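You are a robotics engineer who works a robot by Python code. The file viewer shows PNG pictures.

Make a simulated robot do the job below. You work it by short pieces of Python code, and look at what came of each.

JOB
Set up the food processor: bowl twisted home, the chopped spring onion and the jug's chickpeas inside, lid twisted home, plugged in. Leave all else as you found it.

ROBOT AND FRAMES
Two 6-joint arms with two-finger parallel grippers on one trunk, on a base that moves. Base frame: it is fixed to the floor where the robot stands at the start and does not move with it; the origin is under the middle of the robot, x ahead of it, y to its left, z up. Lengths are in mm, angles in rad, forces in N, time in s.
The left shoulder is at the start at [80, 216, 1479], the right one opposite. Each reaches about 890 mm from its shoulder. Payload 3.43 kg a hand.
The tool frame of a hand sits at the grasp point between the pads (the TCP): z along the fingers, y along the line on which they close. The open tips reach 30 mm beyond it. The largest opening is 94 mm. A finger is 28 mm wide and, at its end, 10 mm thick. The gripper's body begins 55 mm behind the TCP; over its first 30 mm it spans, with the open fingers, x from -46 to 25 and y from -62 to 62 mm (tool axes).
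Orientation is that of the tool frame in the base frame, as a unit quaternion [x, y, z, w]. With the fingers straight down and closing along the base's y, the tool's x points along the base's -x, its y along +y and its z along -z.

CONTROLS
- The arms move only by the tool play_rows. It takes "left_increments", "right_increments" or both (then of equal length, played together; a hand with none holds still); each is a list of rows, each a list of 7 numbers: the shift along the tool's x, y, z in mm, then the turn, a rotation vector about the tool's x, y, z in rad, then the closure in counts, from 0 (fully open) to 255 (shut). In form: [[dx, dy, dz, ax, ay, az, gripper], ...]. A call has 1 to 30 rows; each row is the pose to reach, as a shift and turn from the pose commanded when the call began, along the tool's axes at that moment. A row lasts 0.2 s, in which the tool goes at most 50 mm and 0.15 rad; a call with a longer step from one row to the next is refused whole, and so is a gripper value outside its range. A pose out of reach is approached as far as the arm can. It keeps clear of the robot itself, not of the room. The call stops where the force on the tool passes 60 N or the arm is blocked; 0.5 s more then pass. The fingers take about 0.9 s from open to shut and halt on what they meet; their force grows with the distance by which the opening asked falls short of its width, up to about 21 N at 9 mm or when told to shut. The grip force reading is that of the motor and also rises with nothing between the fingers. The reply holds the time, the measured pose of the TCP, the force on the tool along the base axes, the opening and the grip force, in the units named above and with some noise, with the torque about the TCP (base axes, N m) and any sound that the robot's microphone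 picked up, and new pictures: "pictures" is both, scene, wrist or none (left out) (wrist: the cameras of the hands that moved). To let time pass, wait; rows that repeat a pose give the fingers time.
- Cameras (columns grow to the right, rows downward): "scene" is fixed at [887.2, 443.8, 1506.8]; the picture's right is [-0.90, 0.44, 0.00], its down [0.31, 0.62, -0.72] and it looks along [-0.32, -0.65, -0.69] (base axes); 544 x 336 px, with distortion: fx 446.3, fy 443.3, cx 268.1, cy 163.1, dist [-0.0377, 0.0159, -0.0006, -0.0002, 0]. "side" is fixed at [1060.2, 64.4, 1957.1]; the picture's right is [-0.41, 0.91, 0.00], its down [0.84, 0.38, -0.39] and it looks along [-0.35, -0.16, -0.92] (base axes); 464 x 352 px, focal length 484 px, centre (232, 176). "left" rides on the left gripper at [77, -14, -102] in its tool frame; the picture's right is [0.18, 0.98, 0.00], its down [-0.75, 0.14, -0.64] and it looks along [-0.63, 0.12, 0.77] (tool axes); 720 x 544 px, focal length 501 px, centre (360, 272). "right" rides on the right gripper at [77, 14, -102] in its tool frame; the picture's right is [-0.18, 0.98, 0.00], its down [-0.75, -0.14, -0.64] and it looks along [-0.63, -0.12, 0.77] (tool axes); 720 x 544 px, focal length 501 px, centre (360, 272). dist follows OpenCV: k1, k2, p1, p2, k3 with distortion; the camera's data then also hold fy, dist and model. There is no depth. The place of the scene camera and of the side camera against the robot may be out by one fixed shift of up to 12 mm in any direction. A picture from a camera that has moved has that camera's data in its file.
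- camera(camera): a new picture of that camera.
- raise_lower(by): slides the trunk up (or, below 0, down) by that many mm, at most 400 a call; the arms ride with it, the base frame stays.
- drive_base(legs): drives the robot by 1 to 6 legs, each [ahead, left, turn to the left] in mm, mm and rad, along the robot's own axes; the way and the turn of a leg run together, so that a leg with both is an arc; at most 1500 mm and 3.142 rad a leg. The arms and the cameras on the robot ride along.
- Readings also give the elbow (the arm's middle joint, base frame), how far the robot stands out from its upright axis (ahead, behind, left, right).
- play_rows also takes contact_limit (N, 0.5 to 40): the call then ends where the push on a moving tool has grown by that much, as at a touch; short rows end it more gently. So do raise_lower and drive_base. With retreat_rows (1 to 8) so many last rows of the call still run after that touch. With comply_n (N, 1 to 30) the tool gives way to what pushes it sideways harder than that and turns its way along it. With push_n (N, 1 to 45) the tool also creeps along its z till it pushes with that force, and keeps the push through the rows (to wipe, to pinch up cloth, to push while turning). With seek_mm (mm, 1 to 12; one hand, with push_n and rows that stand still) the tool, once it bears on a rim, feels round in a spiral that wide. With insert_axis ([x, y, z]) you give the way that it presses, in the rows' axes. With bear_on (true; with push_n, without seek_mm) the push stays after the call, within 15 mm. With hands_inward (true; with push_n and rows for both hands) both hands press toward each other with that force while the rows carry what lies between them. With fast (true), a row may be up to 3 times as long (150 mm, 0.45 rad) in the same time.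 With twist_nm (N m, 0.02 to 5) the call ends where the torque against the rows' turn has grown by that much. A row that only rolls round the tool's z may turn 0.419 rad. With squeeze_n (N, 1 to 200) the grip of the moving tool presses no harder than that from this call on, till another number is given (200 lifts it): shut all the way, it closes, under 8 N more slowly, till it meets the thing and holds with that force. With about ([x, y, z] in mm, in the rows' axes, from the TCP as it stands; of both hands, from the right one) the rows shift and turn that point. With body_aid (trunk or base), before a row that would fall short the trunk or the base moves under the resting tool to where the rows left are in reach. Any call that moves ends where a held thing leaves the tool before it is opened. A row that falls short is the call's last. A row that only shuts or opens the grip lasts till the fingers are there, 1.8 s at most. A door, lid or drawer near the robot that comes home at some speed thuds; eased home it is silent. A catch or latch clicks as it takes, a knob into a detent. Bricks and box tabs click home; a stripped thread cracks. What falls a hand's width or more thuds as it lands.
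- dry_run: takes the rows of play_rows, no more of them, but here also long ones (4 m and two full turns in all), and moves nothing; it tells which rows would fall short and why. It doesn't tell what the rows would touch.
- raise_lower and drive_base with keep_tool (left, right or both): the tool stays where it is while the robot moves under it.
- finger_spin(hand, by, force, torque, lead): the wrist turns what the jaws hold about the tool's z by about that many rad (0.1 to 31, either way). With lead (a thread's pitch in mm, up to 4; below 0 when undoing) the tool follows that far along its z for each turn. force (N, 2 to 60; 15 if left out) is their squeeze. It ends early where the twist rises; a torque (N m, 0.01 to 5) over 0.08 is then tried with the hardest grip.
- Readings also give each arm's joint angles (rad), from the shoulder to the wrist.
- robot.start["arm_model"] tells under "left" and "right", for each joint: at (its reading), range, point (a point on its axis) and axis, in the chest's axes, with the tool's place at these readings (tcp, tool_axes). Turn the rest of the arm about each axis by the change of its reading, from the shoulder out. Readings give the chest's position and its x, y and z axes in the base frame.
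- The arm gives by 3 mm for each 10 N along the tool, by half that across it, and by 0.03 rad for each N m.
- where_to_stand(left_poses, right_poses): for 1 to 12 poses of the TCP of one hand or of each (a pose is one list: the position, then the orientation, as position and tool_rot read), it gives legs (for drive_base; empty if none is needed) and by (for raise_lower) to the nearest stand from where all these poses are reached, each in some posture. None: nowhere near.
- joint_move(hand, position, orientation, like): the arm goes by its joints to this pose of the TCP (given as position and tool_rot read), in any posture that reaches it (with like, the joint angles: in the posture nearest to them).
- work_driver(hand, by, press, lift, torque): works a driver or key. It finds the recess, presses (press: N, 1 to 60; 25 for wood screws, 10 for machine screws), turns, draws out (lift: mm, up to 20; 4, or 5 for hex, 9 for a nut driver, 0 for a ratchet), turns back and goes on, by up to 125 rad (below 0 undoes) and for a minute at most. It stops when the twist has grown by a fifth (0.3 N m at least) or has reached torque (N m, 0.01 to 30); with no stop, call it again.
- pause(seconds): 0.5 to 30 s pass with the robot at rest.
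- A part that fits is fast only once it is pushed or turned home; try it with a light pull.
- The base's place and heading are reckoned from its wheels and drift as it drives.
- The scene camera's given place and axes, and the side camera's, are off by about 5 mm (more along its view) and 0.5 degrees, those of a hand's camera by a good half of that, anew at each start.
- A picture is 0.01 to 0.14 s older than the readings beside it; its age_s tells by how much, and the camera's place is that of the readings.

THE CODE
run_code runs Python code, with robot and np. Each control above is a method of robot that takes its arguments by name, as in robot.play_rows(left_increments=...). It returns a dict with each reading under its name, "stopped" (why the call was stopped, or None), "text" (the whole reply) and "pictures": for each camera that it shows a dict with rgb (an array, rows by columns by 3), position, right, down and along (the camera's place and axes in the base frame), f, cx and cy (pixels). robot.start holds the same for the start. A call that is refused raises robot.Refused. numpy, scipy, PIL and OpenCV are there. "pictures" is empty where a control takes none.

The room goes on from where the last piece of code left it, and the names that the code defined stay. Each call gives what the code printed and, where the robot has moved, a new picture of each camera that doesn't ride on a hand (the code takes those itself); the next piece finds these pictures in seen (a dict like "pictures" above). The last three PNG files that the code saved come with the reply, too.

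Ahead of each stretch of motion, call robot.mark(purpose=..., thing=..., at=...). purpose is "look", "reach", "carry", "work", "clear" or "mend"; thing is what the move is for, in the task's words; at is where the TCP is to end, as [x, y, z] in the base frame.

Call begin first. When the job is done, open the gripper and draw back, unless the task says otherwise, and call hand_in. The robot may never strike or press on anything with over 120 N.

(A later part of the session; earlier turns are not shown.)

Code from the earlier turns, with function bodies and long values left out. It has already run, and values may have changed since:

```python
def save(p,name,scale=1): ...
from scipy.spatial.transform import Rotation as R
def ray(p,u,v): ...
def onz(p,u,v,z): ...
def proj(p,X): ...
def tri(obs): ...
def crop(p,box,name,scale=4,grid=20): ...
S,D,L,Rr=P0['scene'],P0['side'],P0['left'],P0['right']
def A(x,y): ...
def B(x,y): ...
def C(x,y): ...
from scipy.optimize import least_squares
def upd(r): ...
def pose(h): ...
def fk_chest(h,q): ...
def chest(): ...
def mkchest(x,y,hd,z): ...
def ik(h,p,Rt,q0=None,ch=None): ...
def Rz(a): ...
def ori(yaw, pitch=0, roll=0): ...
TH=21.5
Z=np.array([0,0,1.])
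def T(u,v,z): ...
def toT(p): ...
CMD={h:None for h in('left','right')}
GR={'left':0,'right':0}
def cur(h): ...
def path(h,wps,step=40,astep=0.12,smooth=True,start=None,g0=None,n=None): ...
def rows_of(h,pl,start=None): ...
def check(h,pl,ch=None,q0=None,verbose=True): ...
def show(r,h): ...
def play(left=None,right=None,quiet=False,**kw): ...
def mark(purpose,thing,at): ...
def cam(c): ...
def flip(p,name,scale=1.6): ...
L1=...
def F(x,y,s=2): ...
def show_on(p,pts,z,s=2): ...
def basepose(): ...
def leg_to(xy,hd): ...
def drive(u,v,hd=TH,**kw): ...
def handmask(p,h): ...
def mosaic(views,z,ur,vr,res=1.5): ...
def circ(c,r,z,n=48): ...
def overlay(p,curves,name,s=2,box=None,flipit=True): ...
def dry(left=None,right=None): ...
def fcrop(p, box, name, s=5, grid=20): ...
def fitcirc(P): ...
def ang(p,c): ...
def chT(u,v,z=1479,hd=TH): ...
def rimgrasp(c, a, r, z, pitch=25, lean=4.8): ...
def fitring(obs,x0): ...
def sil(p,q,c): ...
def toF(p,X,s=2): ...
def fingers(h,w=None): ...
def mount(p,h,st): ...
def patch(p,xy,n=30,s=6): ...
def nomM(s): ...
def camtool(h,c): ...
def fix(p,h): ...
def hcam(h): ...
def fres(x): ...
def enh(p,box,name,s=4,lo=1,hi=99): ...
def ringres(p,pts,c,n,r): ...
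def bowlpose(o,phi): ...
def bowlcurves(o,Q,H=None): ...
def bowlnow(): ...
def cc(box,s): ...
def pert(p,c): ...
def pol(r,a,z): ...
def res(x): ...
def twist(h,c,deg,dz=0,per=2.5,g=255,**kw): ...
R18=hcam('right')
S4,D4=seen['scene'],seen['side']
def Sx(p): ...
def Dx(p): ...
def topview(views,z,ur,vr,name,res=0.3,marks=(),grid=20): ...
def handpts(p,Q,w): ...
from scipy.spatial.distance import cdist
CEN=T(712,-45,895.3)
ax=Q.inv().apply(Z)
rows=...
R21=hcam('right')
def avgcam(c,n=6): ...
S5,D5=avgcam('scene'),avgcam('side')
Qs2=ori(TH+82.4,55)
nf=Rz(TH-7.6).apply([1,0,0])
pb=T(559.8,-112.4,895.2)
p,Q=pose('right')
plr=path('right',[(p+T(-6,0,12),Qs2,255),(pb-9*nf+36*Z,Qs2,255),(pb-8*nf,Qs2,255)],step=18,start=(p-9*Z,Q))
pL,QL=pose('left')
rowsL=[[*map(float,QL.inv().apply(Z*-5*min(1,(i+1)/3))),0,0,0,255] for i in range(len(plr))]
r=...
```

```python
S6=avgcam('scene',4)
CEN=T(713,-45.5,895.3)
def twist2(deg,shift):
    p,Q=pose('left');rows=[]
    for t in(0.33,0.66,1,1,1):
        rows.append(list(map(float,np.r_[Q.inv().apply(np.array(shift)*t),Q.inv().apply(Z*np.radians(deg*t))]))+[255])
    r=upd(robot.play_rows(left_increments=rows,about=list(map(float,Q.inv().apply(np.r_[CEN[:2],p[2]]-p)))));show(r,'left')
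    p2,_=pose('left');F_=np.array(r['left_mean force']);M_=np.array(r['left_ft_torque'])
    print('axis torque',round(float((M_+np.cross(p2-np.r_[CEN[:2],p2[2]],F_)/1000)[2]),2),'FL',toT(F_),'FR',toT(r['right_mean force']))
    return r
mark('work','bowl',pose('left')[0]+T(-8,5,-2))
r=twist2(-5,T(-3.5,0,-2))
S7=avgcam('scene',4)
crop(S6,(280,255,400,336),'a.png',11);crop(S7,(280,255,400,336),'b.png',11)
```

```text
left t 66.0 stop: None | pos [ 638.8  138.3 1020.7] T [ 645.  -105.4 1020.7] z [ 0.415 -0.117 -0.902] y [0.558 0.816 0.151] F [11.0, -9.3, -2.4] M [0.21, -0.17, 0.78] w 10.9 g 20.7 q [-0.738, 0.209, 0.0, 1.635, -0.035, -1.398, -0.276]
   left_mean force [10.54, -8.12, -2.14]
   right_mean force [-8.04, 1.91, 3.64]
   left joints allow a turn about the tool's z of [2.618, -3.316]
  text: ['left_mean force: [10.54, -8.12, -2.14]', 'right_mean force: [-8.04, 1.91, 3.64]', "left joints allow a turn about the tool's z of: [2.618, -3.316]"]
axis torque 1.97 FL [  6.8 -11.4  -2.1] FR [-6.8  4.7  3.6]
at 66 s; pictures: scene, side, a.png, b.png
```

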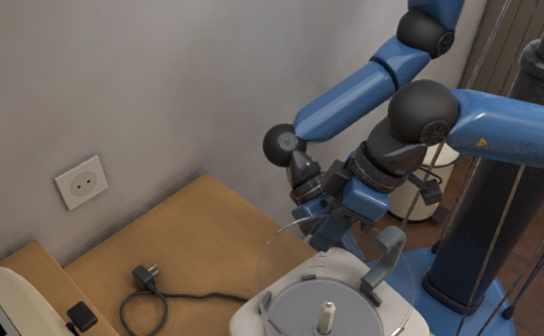

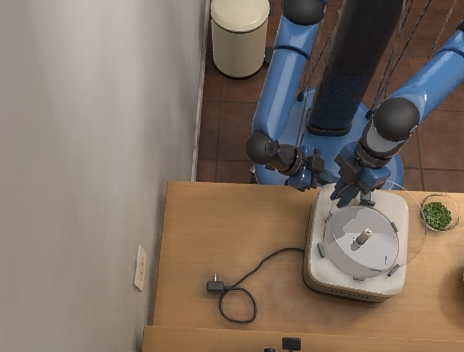

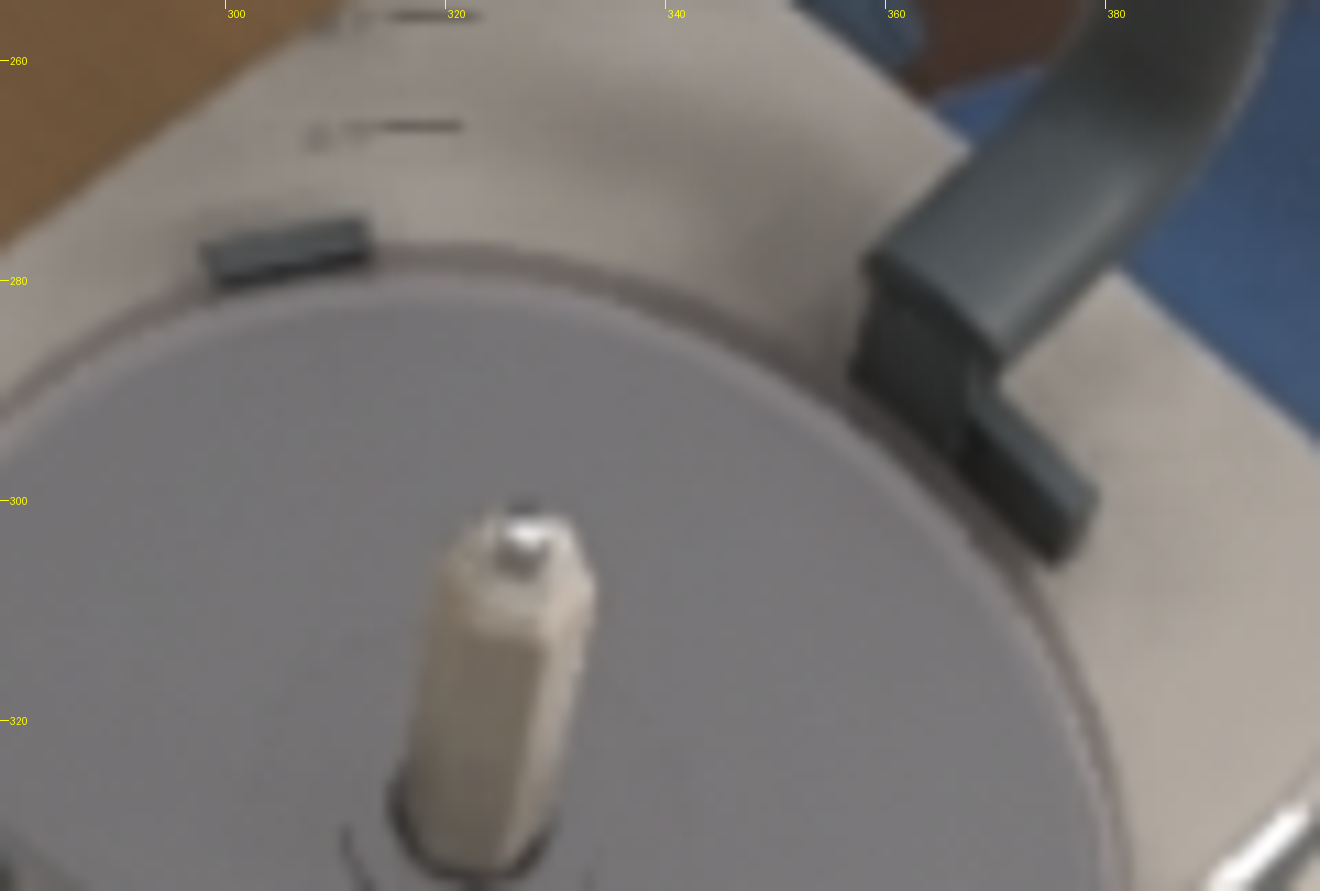

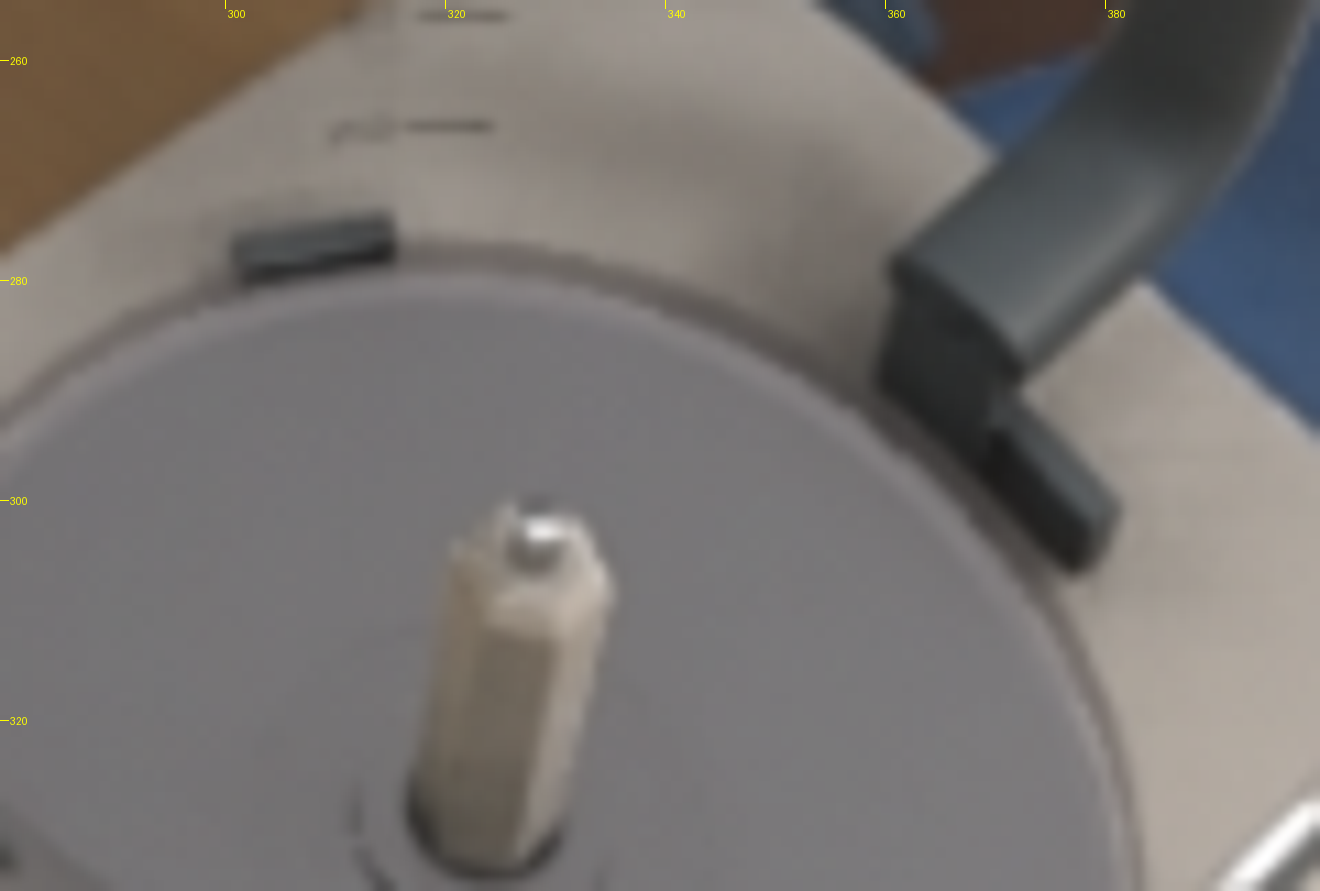

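```python
p,Q=pose('right');d=Q.inv().apply(nf)
mark('work','food processor base',p+5*nf)
r=upd(robot.play_rows(right_increments=[[*map(float,d*x),0,0,0,255] for x in(2,4,6,6,6)]));CMD['right']=None;show(r,'right');show(r,'left')
p2,_=pose('left');F_=np.array(r['left_mean force']);M_=np.array(r['left_ft_torque'])
print('axis torque',round(float((M_+np.cross(p2-np.r_[CEN[:2],p2[2]],F_)/1000)[2]),2),'FL',toT(F_),'FR',toT(r['right_mean force']))
S8=avgcam('scene',4);crop(S8,(280,255,400,336),'b.png',11)
```

```text
right t 67.1 stop: None | pos [562.4 102.2 884. ] T [ 560.7 -111.   884. ] z [-0.217  0.781 -0.586] y [-0.966 -0.258  0.015] F [-18.9, -2.5, 3.5] M [0.11, -0.14, 0.3] w 0.0 g 15.9 q [0.278, -0.086, 0.0, 1.346, 0.927, -1.518, -1.899]
   left_mean force [14.43, -7.07, -3.14]
   right_mean force [-18.04, -2.19, 3.91]
   right joints allow a turn about the tool's z of [4.887, -1.047]
  text: ['left_mean force: [14.43, -7.07, -3.14]', 'right_mean force: [-18.04, -2.19, 3.91]', "right joints allow a turn about the tool's z of: [4.887, -1.047]"]
left t 67.1 stop: None | pos [ 638.7  138.5 1020.8] T [ 645.  -105.2 1020.8] z [ 0.418 -0.114 -0.901] y [0.555 0.817 0.154] F [14.9, -7.3, -2.7] M [0.29, -0.05, 0.81] w 10.9 g 20.9 q [-0.737, 0.213, 0.0, 1.632, -0.037, -1.396, -0.278]
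   left_mean force [14.43, -7.07, -3.14]
   right_mean force [-18.04, -2.19, 3.91]
   right joints allow a turn about the tool's z of [4.887, -1.047]
  text: ['left_mean force: [14.43, -7.07, -3.14]', 'right_mean force: [-18.04, -2.19, 3.91]', "right joints allow a turn about the tool's z of: [4.887, -1.047]"]
axis torque 2.26 FL [ 10.8 -11.9  -3.1] FR [-17.6   4.6   3.9]
at 67 s; pictures: scene, side, b.png
```

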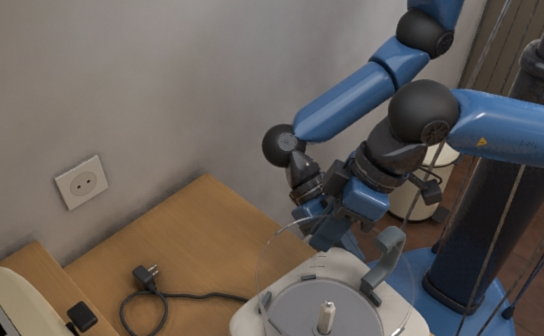

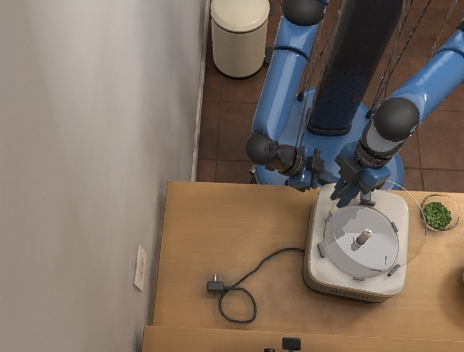

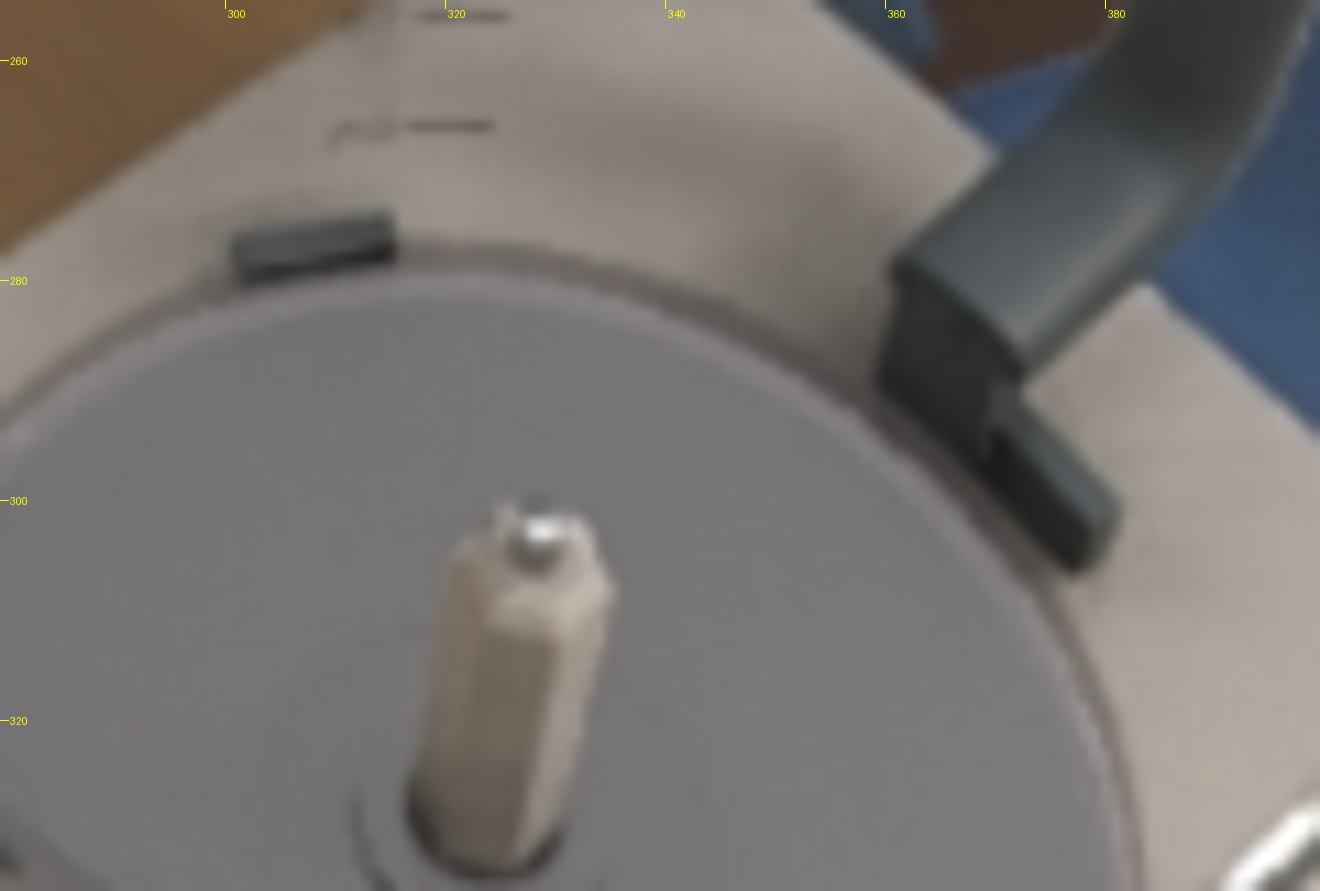

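```python
R22b=hcam('right')
g22=enh(R22b,(200,250,400,470),'a.png',6,0.5,99.8)
L1f=fix(L1,'left')
g1=enh(L1f,(290,350,470,520),'b.png',7,0.5,99.8)
D8=avgcam('side');crop(D8,(405,180,464,245),'c.png',16)
```

```text
at 67 s; pictures: a.png, b.png, c.png
```

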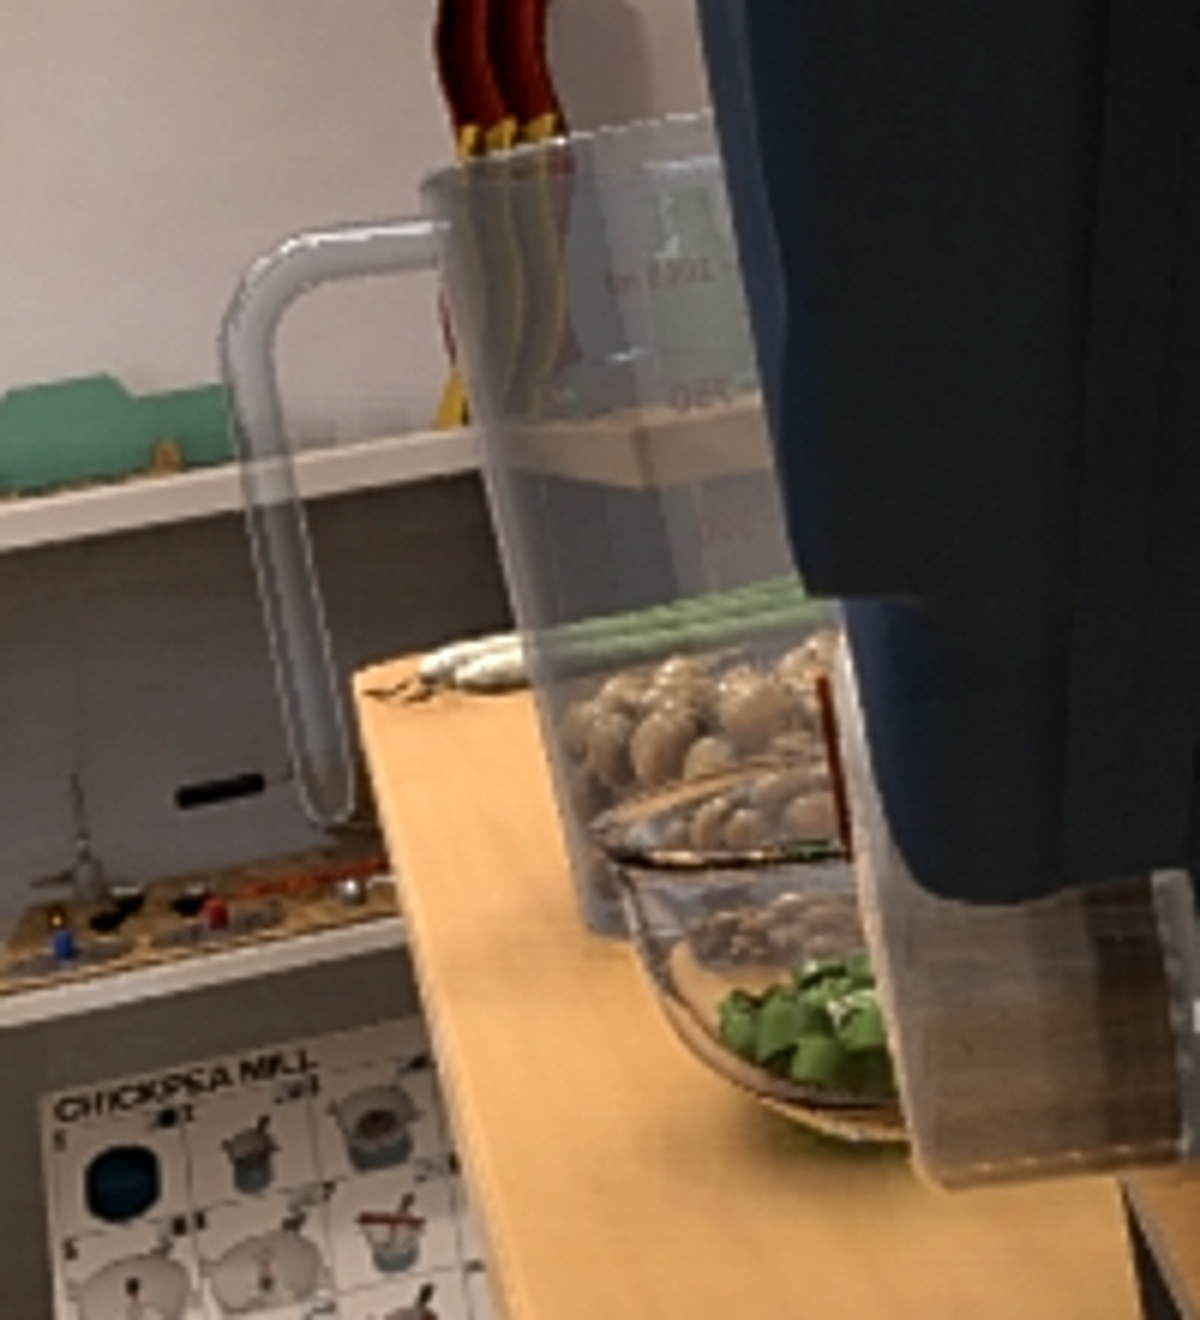

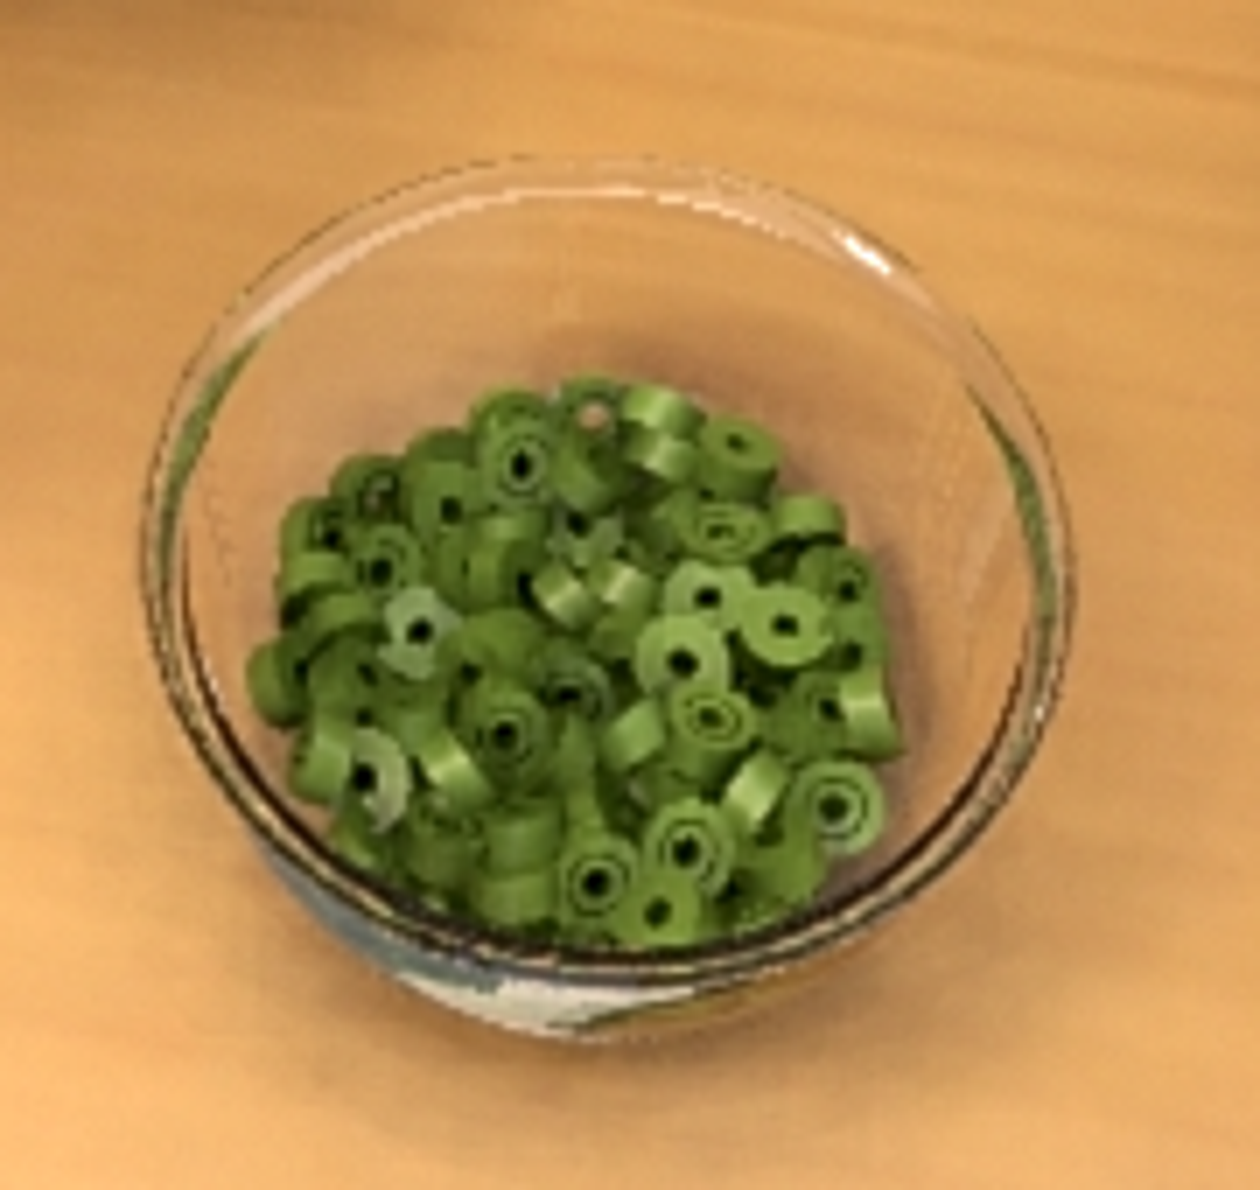

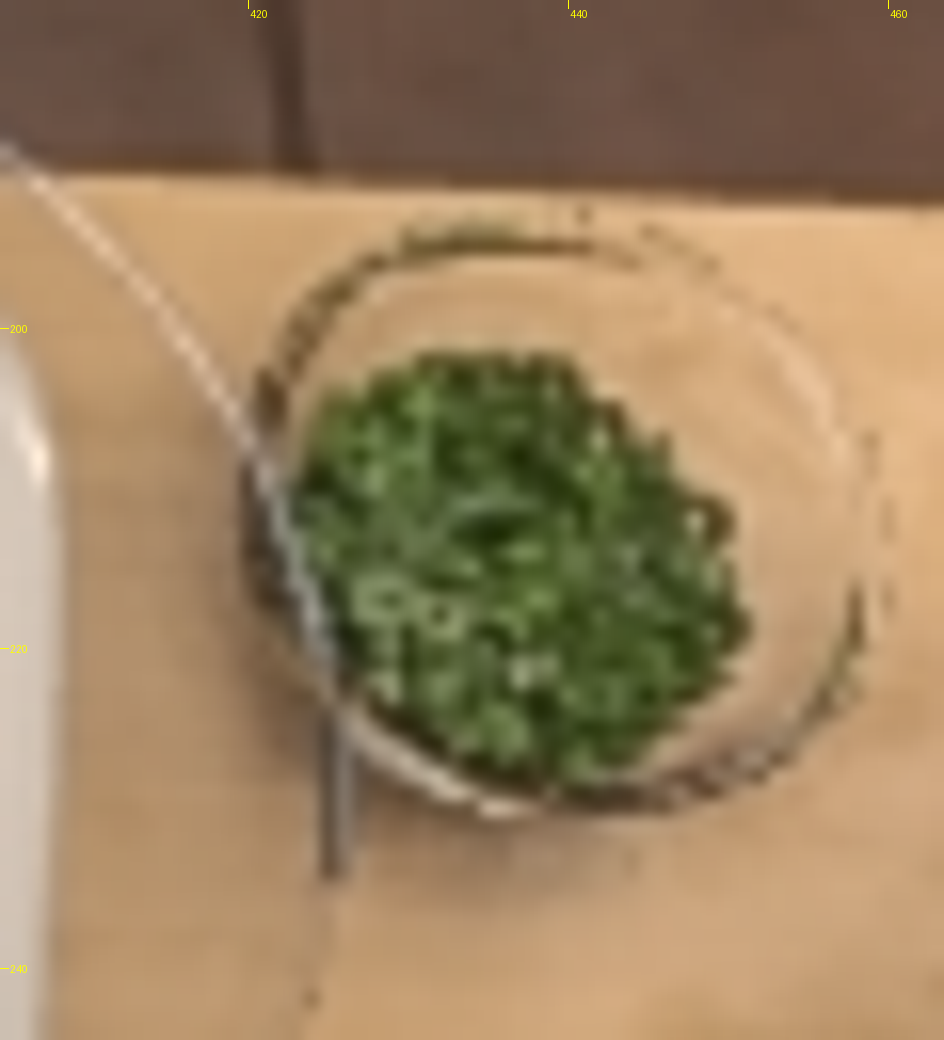

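```python
d8=cc((405,180),16)
rimD=[d8(*q) for q in[(255,420),(290,310),(380,245),(480,218),(585,213),(715,262),(800,325),(872,435),(890,540),(860,690),(770,775),(640,812)]]
rimL=[g1(*q) for q in[(140,570),(175,415),(270,280),(420,182),(580,154),(750,175),(915,270),(1030,420),(1075,590),(1040,740),(930,890),(770,975),(600,990),(420,940),(250,825),(165,690)]]
rimR=[g22(*q) for q in[(592,835),(620,860),(720,868),(830,860),(650,797),(780,760)]]
def res(x):
    Lx=pert(L1f,np.r_[0,0,0,x[4:6],0])
    return np.array(ringres(Dx(D8),rimD,x[:3],Z,x[3])+ringres(Lx,rimL,x[:3],Z,x[3])+ringres(R22b,rimR,x[:3],Z,x[3])+list(x[4:6]/8))
s=least_squares(res,np.r_[T(600,170,815),48,0,0],loss='soft_l1');x=s.x;print(toT(x[:3]),x[3],toT(np.r_[x[4:6],0]),s.fun.round(1))
DISH=x[:3].copy();RD=x[3];OFF1=np.r_[x[4:6],0]
for q in[(595,835),(622,890),(645,960),(680,1030),(740,1088),(810,1125),(880,1142)]: print(sil(R22b,g22(*q),DISH))
L1g=pert(L1f,np.r_[0,0,0,OFF1])
# table height from its front edge in two views
for z in(765,770,775):
    print(z,[toT(onz(p,*q,z))[:2] for p,q in((R22b,g22(508,1318)),(R22b,g22(356,678)),(Dx(D8),d8(900,203)),(L1g,F(700,1068)),(R18,F(300,1085)))])
print('jug rim pt',tri([(R22b,*g22(422,185)),(L1g,*F(150,686))]))
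for n,a,b in(('handle end',(328,822),(195,990)),('handle knee',(255,300),(90,810)),('handle root',(440,243),(160,715))):
    X,e=tri([(R22b,*g22(*a)),(L1g,*F(*b))]);print(n,toT(X),e)
```

```text
[606.4 178.9 818.3] 49.12530497335084 [0.1 9.4 0. ] [-0.1  0.3 -0.3 -0.6 -0.1  0.   0.3  0.2 -0.2  0.  -0.   0.   0.4 -0.6 -0.6  0.3  0.2  0.7 -0.  -0.6  0.1 -0.3  0.3  0.5  0.  -0.8 -0.1  0.3 -0.  -0.2  0.5  0.6  0.7  0.4 -0.4  1.1]
(48.0, 819.4)
(45.6, 811.5)
(44.0, 801.7)
(40.8, 791.6)
(34.1, 782.4)
(25.5, 775.7)
(16.5, 771.6)
765 [array([537.2, 164.2]), array([ 534.3, 1142.9]), array([533.1, 262.7]), array([548.2, 187.1]), array([ 535.1, -116.4])]
770 [array([536.9, 147.1]), array([ 534.1, 1083.6]), array([535.1, 260.2]), array([546.3, 186.8]), array([ 535.8, -121.9])]
775 [array([536.5, 130. ]), array([ 533.9, 1024.2]), array([537.1, 257.8]), array([544.4, 186.5]), array([ 536.4, -127.4])]
jug rim pt (array([390.6, 533. , 922.8]), [2.0, 2.0])
handle end [523.5 357.3 806.1] [1.4, 1.4]
handle knee [525.8 355.9 906.3] [3.1, 3.1]
handle root [559.4 354.1 910.6] [0.7, 0.7]
at 67 s; pictures: none, as the robot has not moved
```

```python
CEN=T(712,-44,895.3);RIMZ=1040.6
JUG=T(622,352,770)
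def dishgrasp(a=105,pitch=40,depth=21,lean=12,c=None):
    c=DISH if c is None else c
    rad=Rz(TH+a).apply([1,0,0])
    Q=Rz(TH+a-90)*R.from_euler('x',-lean,degrees=True)*ori(0,pitch)
    zt,xt=Q.apply([0,0,1]),Q.apply([1,0,0]);fw=Rz(TH+a-90).apply([1,0,0])
    apex=Q.apply([14,0,30]);p_=np.radians(pitch)
    back=depth*np.tan(p_);front=min(28*np.cos(p_),depth/np.tan(p_))
    A_=c+rad*(RD-5.5-depth*np.tan(np.radians(lean)))+fw*(back-front)/2-depth*Z
    return A_-apex,Q
pd,Qd=dishgrasp();print(toT(pd),toT(Qd.apply([0,0,100])),toT(Qd.apply([0,100,0])))
def clear_cyl(pts,c,r,z0,z1):
    d=np.linalg.norm(pts[:,:2]-c[:2],axis=1)-r;dz=np.maximum(pts[:,2]-z1,z0-pts[:,2])
    return np.where((d>0)&(dz>0),np.hypot(d,dz),np.maximum(d,dz)).min()
def armpts(p,Q,w):
    a=np.linspace(0,2*np.pi,12,endpoint=False)
    ex=[np.c_[48*np.cos(a),48*np.sin(a),np.full(12,z)] for z in(-140,-175,-205,-245)]
    return np.r_[handpts(p,Q,w),p+Q.apply(np.vstack(ex))]
print('jug clear',clear_cyl(armpts(pd,Qd,25),JUG,58,770,930),ik('left',pd,Qd,np.array([0,-0.3,0,1.2,0,-0.3,0])))
def pourpose(p0,Q0,c,rr,lipang,tilt,yaw,lip):
    # lipang: table angle of the lip at rest; yaw: extra turn about the vertical; lip: where the lip is to be
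    d=Rz(TH+lipang).apply([1,0,0]);l0=c+rr*d
    M=Rz(yaw)*R.from_rotvec(np.cross(Z,d)*np.radians(tilt))
    return np.array(lip)+M.apply(p0-l0),M*Q0,M,l0
for beta in(0,25,45):
  for yaw in(-20,-45,-70):
    la=105+180+beta;az=la+yaw;dv=Rz(TH+az).apply([1,0,0]);q=np.array([-0.4,0.2,0,1.8,0,-1.2,0]);o=[]
    for tilt in(20,60,90,115,135):
        lip=np.r_[CEN[:2],RIMZ+15+max(0,60-tilt)*0.8]-35*dv
        p,Q,M,l0=pourpose(pd,Qd,DISH,RD,la,tilt,yaw,lip);q,e=ik('left',p,Q,q)
        o.append((tilt,round(e),round(clear_cyl(armpts(p,Q,8),CEN,97,895,RIMZ)),q[[4,5,6]].round(1).tolist()))
    print(beta,yaw,az-360,o)
for pos,y,pt in[((600,-335,1050),62,48),((620,-335,1050),58,45),((620,-340,1060),55,50)]:
    q,e=ik('right',T(*pos),ori(TH+y,pt));cp,cR=chest();print(q.round(2),round(e,1),toT(cp+cR@fk_chest('right',q)[2][5]))
```

```text
[584.4 220.4 828.6] [ 66.2   1.3 -74.9] [-25.3  94.5 -20.8]
jug clear 39.35737500134128 (array([-0.08536673, -0.3180383 ,  0.        ,  1.4649497 , -0.15177137, -0.43082495,  0.53118068]), 1.2488385615181723e-13)
0 -20 -95 [(20, 0, 57, [-0.3, -1.5, 0.2]), (60, 0, 71, [-1.0, -1.6, 0.1]), (90, 0, 55, [-1.4, -1.7, 0.0]), (115, 0, 18, [-1.7, -1.8, 0.1]), (135, 18, -10, [-1.9, -1.8, 0.1])]
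0 -45 -120 [(20, 0, 57, [0.0, -1.4, -0.3]), (60, 0, 71, [-0.7, -1.3, -0.2]), (90, 0, 55, [-1.3, -1.3, -0.1]), (115, 0, 18, [-1.8, -1.3, -0.0]), (135, 0, -10, [-2.1, -1.4, 0.1])]
0 -70 -145 [(20, 0, 57, [0.4, -1.4, -0.7]), (60, 0, 71, [-0.3, -1.0, -0.8]), (90, 0, 55, [-1.0, -0.7, -0.5]), (115, 0, 18, [-1.8, -0.7, 0.0]), (135, 0, -10, [-2.4, -0.9, 0.3])]
25 -20 -70 [(20, 0, 57, [-0.3, -1.7, 0.3]), (60, 3, 69, [-0.8, -2.0, 0.0]), (90, 18, 73, [-1.1, -2.0, 0.0]), (115, 43, 34, [-1.2, -2.0, 0.0]), (135, 86, -1, [-1.4, -2.0, -0.2])]
25 -45 -95 [(20, 0, 57, [0.0, -1.6, -0.2]), (60, 0, 69, [-0.7, -1.8, -0.3]), (90, 0, 73, [-1.2, -1.8, -0.4]), (115, 0, 34, [-1.4, -1.8, -0.2]), (135, 34, -1, [-1.6, -1.8, -0.2])]
25 -70 -120 [(20, 0, 57, [0.3, -1.6, -0.7]), (60, 0, 69, [-0.5, -1.5, -0.7]), (90, 0, 73, [-1.1, -1.5, -0.6]), (115, 0, 34, [-1.5, -1.5, -0.5]), (135, 0, -1, [-1.8, -1.6, -0.3])]
45 -20 -50 [(20, 0, 54, [-0.2, -1.8, 0.3]), (60, 52, 63, [-0.6, -2.0, 0.1]), (90, 8, 71, [-0.6, -2.0, 0.3]), (115, 89, 41, [-0.8, -2.0, 0.1]), (135, 144, 4, [-1.0, -2.0, -0.2])]
45 -45 -75 [(20, 0, 54, [0.0, -1.7, -0.2]), (60, 6, 63, [-0.6, -2.0, -0.3]), (90, 13, 71, [-0.9, -2.0, -0.2]), (115, 47, 41, [-1.1, -2.0, -0.2]), (135, 95, 4, [-1.3, -2.0, -0.4])]
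45 -70 -100 [(20, 0, 54, [0.3, -1.7, -0.6]), (60, 0, 63, [-0.5, -1.8, -0.7]), (90, 0, 71, [-1.0, -1.8, -0.7]), (115, 1, 41, [-1.2, -1.8, -0.3]), (135, 44, 4, [-1.5, -1.8, -0.4])]
[ 0.79  0.08  0.    1.74  0.87 -1.96 -1.57] 0.0 [ 528.4 -469.5 1187.2]
[ 0.74  0.1   0.    1.75  0.82 -1.89 -1.49] 0.0 [ 543.1 -457.9 1195. ]
[ 0.79  0.09  0.    1.75  0.91 -1.87 -1.47] 0.0 [ 529.9 -468.6 1191.8]
at 67 s; pictures: none, as the robot has not moved
```

```python
pd,Qd=dishgrasp(105,46)
pre=pd-Qd.apply([0,0,55])+45*Z
p,Q=pose('left');zt=Q.apply([0,0,1])
CMD['left']=None;CMD['right']=None
pll=[(p,Q,150)]+path('left',[(p-45*zt+30*Z,Q,150),(T(590,-20,1105),ori(TH-22,28),160),(T(535,140,1020),ori(TH+5,40),175),(pre,Qd,180)],g0=150)
p,Q=pose('right')
prk,Qrk=T(620,-315,1050),ori(TH+58,45)
plr=[(p-8*nf,Q,255)]+path('right',[(p-22*nf+T(0,-30,5),Q,255),(T(560,-250,970),ori(TH+72,52),150),(prk,Qrk,0)],start=(p-8*nf,Q))
check('left',pll);check('right',plr);r=dry(left=pll,right=plr)
print('bowl clear',[round(clear_cyl(armpts(p,Q,40),CEN,95,895,RIMZ)) for p,Q,g in pll])
print('handle clear',[round(clear_cyl(armpts(p,Q,40),T(592,-26,0),30,895,1025)) for p,Q,g in pll])
print('jug clear',min(round(clear_cyl(armpts(p,Q,40),JUG,58,770,930)) for p,Q,g in pll))
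```

```text
left n 18 ik worst 0.0 jump 0.2 end [-0.18 -0.53  0.    1.83 -0.36 -0.51  0.77] min [-0.74 -0.55  0.    1.63 -0.45 -1.68 -0.28] max [-0.18  0.21  0.    2.23 -0.04 -0.51  0.81]
right n 10 ik worst 0.0 jump 0.12 end [ 0.7   0.06  0.    1.79  0.82 -1.87 -1.46] min [ 0.28 -0.12  0.    1.36  0.82 -1.87 -1.93] max [ 0.7   0.06  0.    1.79  0.93 -1.52 -1.46]
DRY: every row is in reach
bowl clear [-39, -33, -6, 15, 21, 24, 28, 32, 40, 35, 43, 66, 94, 119, 137, 154, 169, 177]
handle clear [29, 43, 53, 50, 45, 41, 42, 44, 41, 27, 25, 48, 83, 106, 119, 140, 159, 165]
jug clear 56
at 67 s; pictures: scene, side
```

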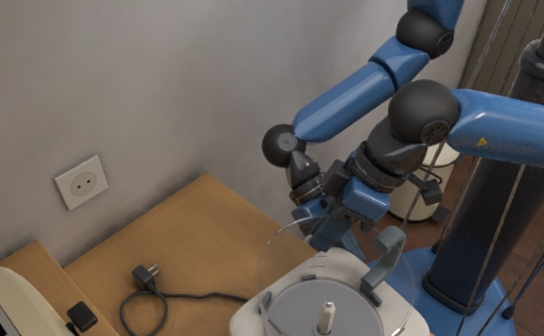

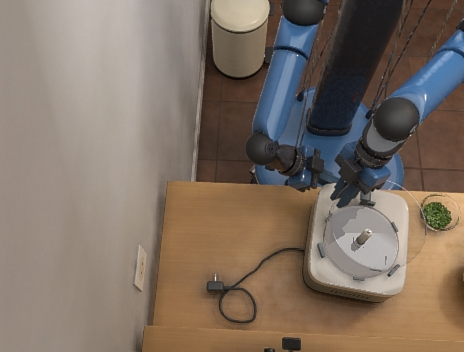

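```python
mark('clear','bowl',pose('left')[0]+70*Z)
pR,QR=pose('right');d=QR.inv().apply(nf)
r=upd(robot.play_rows(left_increments=[[0,0,0,0,0,0,150]]*3,right_increments=[[*map(float,-d*x),0,0,0,255] for x in(4,10,16)]));GR['left']=150
show(r,'left')
if r['left_width']>30:
    p,Q=pose('left');zt=Q.apply([0,0,1])
    pll=path('left',[(p-45*zt+32*Z,Q,150),(T(585,-20,1110),ori(TH-22,28),160),(T(525,140,1030),ori(TH+5,40),175),(pre,Qd,180)])
    p,Q=pose('right')
    plr=path('right',[(p-10*nf+T(0,-30,5),Q,255),(T(560,-250,970),ori(TH+72,52),150),(prk,Qrk,0)])
    r=dry(left=pll,right=plr)
    if 'every row' in r['text']:
        mark('reach','chopped spring onion',pre)
        r=play(left=pll,right=plr)
        L23=hcam('left');R23=hcam('right')
        overlay(L23,[circ(DISH,RD,DISH[2],100)],'a.png',2);overlay(R23,[circ(CEN,93.4,RIMZ,100)],'b.png',2)
```

```text
left t 69.3 stop: None | pos [ 640.2  139.8 1020.8] T [ 646.9 -104.6 1020.8] z [ 0.419 -0.101 -0.903] y [0.543 0.824 0.16 ] F [0.0, -0.1, -0.3] M [0.03, -0.01, 0.03] w 38.5 g 0.0 q [-0.744, 0.22, 0.0, 1.621, -0.052, -1.4, -0.26]
   left joints allow a turn about the tool's z of [2.618, -3.316]
   right joints allow a turn about the tool's z of [4.887, -1.047]
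  text: ["left joints allow a turn about the tool's z of: [2.618, -3.316]", "right joints allow a turn about the tool's z of: [4.887, -1.047]"]
DRY: every row is in reach
left t 73.7 stop: None | pos [433.  409.6 902.9] T [553.  222.4 902.9] z [ 0.672  0.271 -0.689] y [-0.553  0.803 -0.223] F [-0.2, 0.3, 0.1] M [0.02, -0.01, 0.02] w 27.5 g 0.0 q [-0.098, -0.513, 0.0, 1.81, -0.15, -0.492, 0.513]
   left joints allow a turn about the tool's z of [3.491, -2.443]
   right joints allow a turn about the tool's z of [4.363, -1.396]
  text: ["left joints allow a turn about the tool's z of: [3.491, -2.443]", "right joints allow a turn about the tool's z of: [4.363, -1.396]"]
right t 73.7 stop: None | pos [ 692.5  -68.8 1050.1] T [ 619.1 -317.8 1050.1] z [ 0.134  0.696 -0.706] y [-0.982  0.187 -0.002] F [-0.8, 0.2, 0.5] M [0.01, 0.0, 0.02] w 93.8 g 0.2 q [0.719, 0.059, 0.0, 1.794, 0.826, -1.874, -1.471]
   left joints allow a turn about the tool's z of [3.491, -2.443]
   right joints allow a turn about the tool's z of [4.363, -1.396]
  text: ["left joints allow a turn about the tool's z of: [3.491, -2.443]", "right joints allow a turn about the tool's z of: [4.363, -1.396]"]
at 74 s; pictures: scene, side, a.png, b.png
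```

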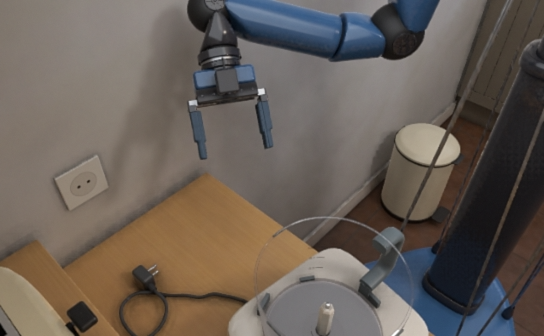

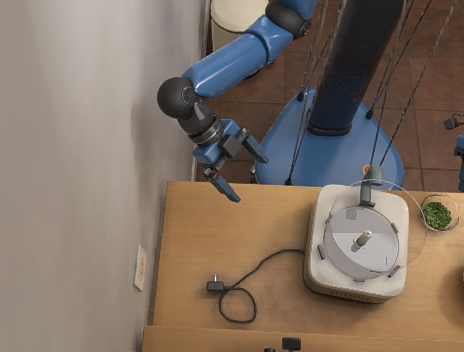

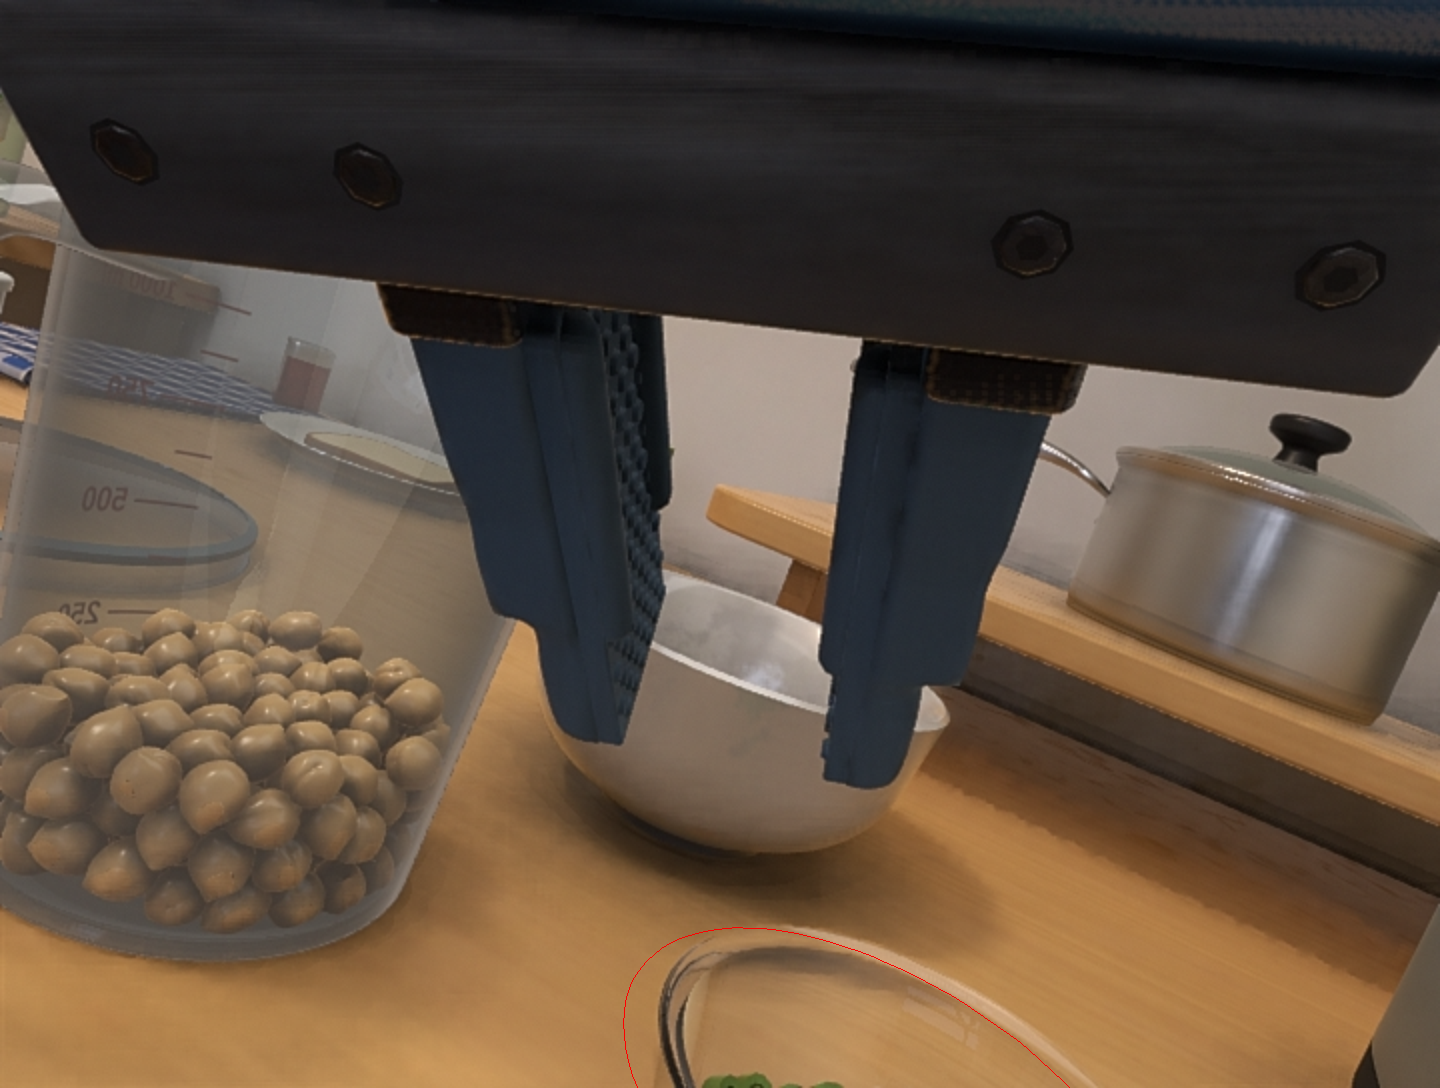

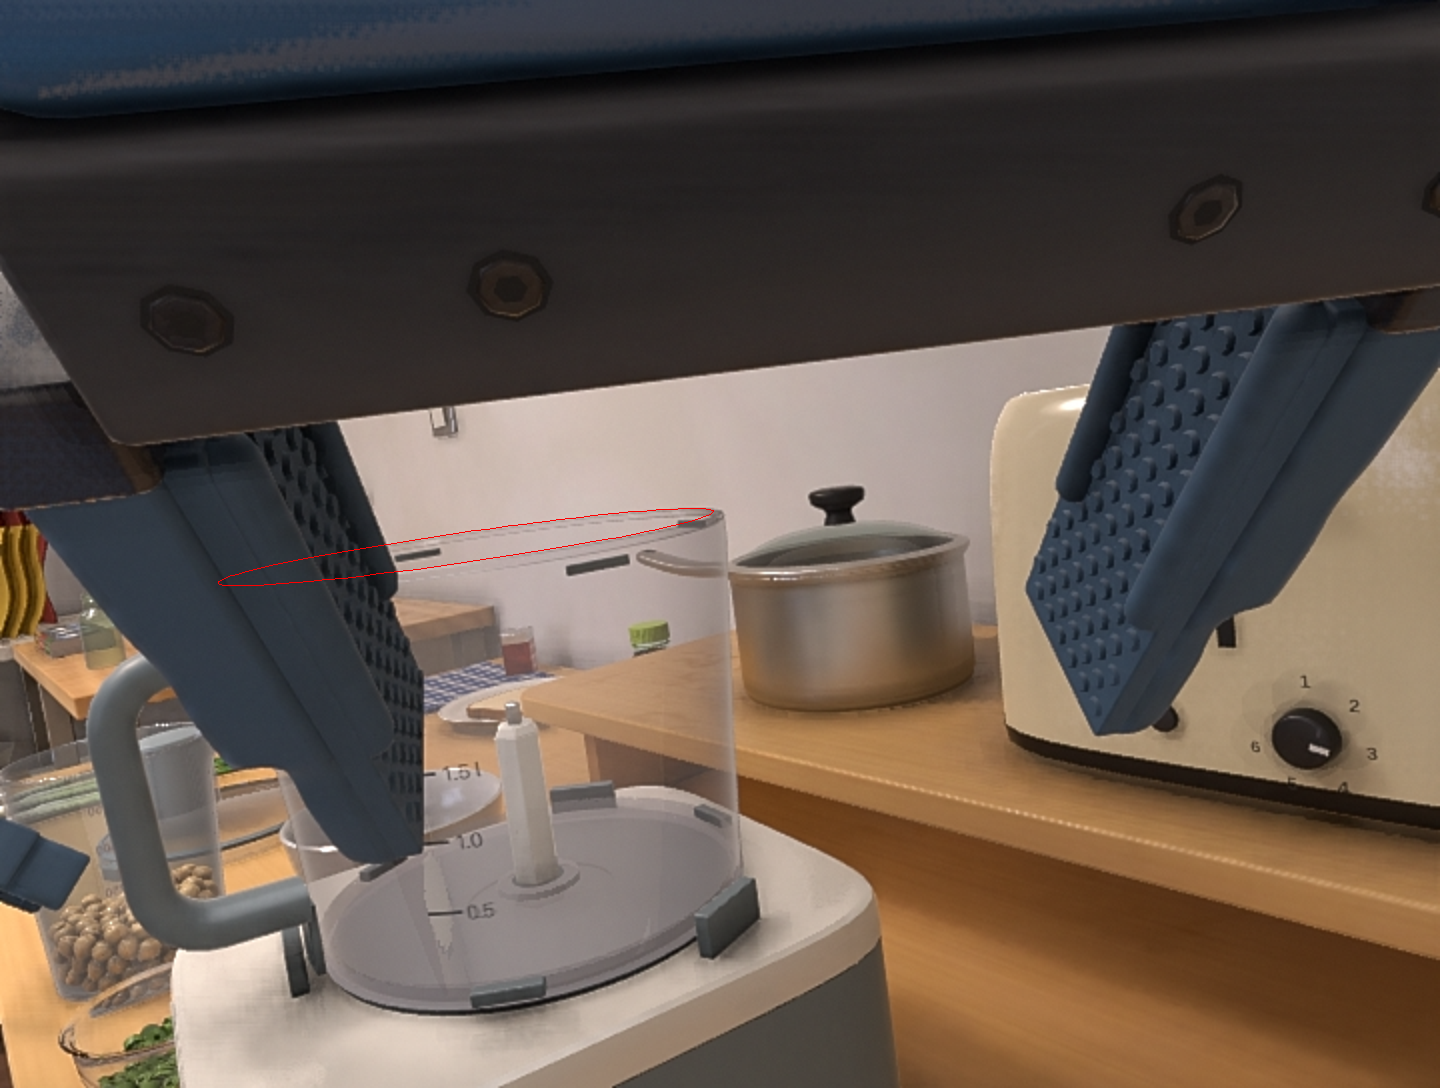

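```python
g23=enh(L23,(300,440,560,544),'a.png',5.5,0.5,99.8)
g23r=enh(R23,(0,340,150,544),'b.png',6,0.5,99.8)
pts=[F(*q) for q in[(668,1080),(659,1030),(664,985),(690,950),(735,931),(790,926),(860,938),(940,975),(1010,1022),(1075,1082)]]
for z in(814,818,822):
    s=least_squares(lambda x:ringres(L23,pts,np.r_[x[:2],z],Z,RD),DISH[:2]);print(z,toT(np.r_[s.x,z]),s.fun.round(1))
```

```text
814 [620.3 176.8 814. ] [ 3.1  0.2 -1.2 -1.5 -0.8  1.3  2.9  1.9  0.8 -0.6]
818 [612.4 175.  818. ] [ 1.4 -0.8 -1.2 -0.8 -0.2  1.4  2.6  1.  -0.8 -3.2]
822 [604.4 173.1 822. ] [-0.4 -1.6 -0.9 -0.   0.4  1.7  2.4  0.2 -2.3 -5.8]
at 74 s; pictures: a.png, b.png
```

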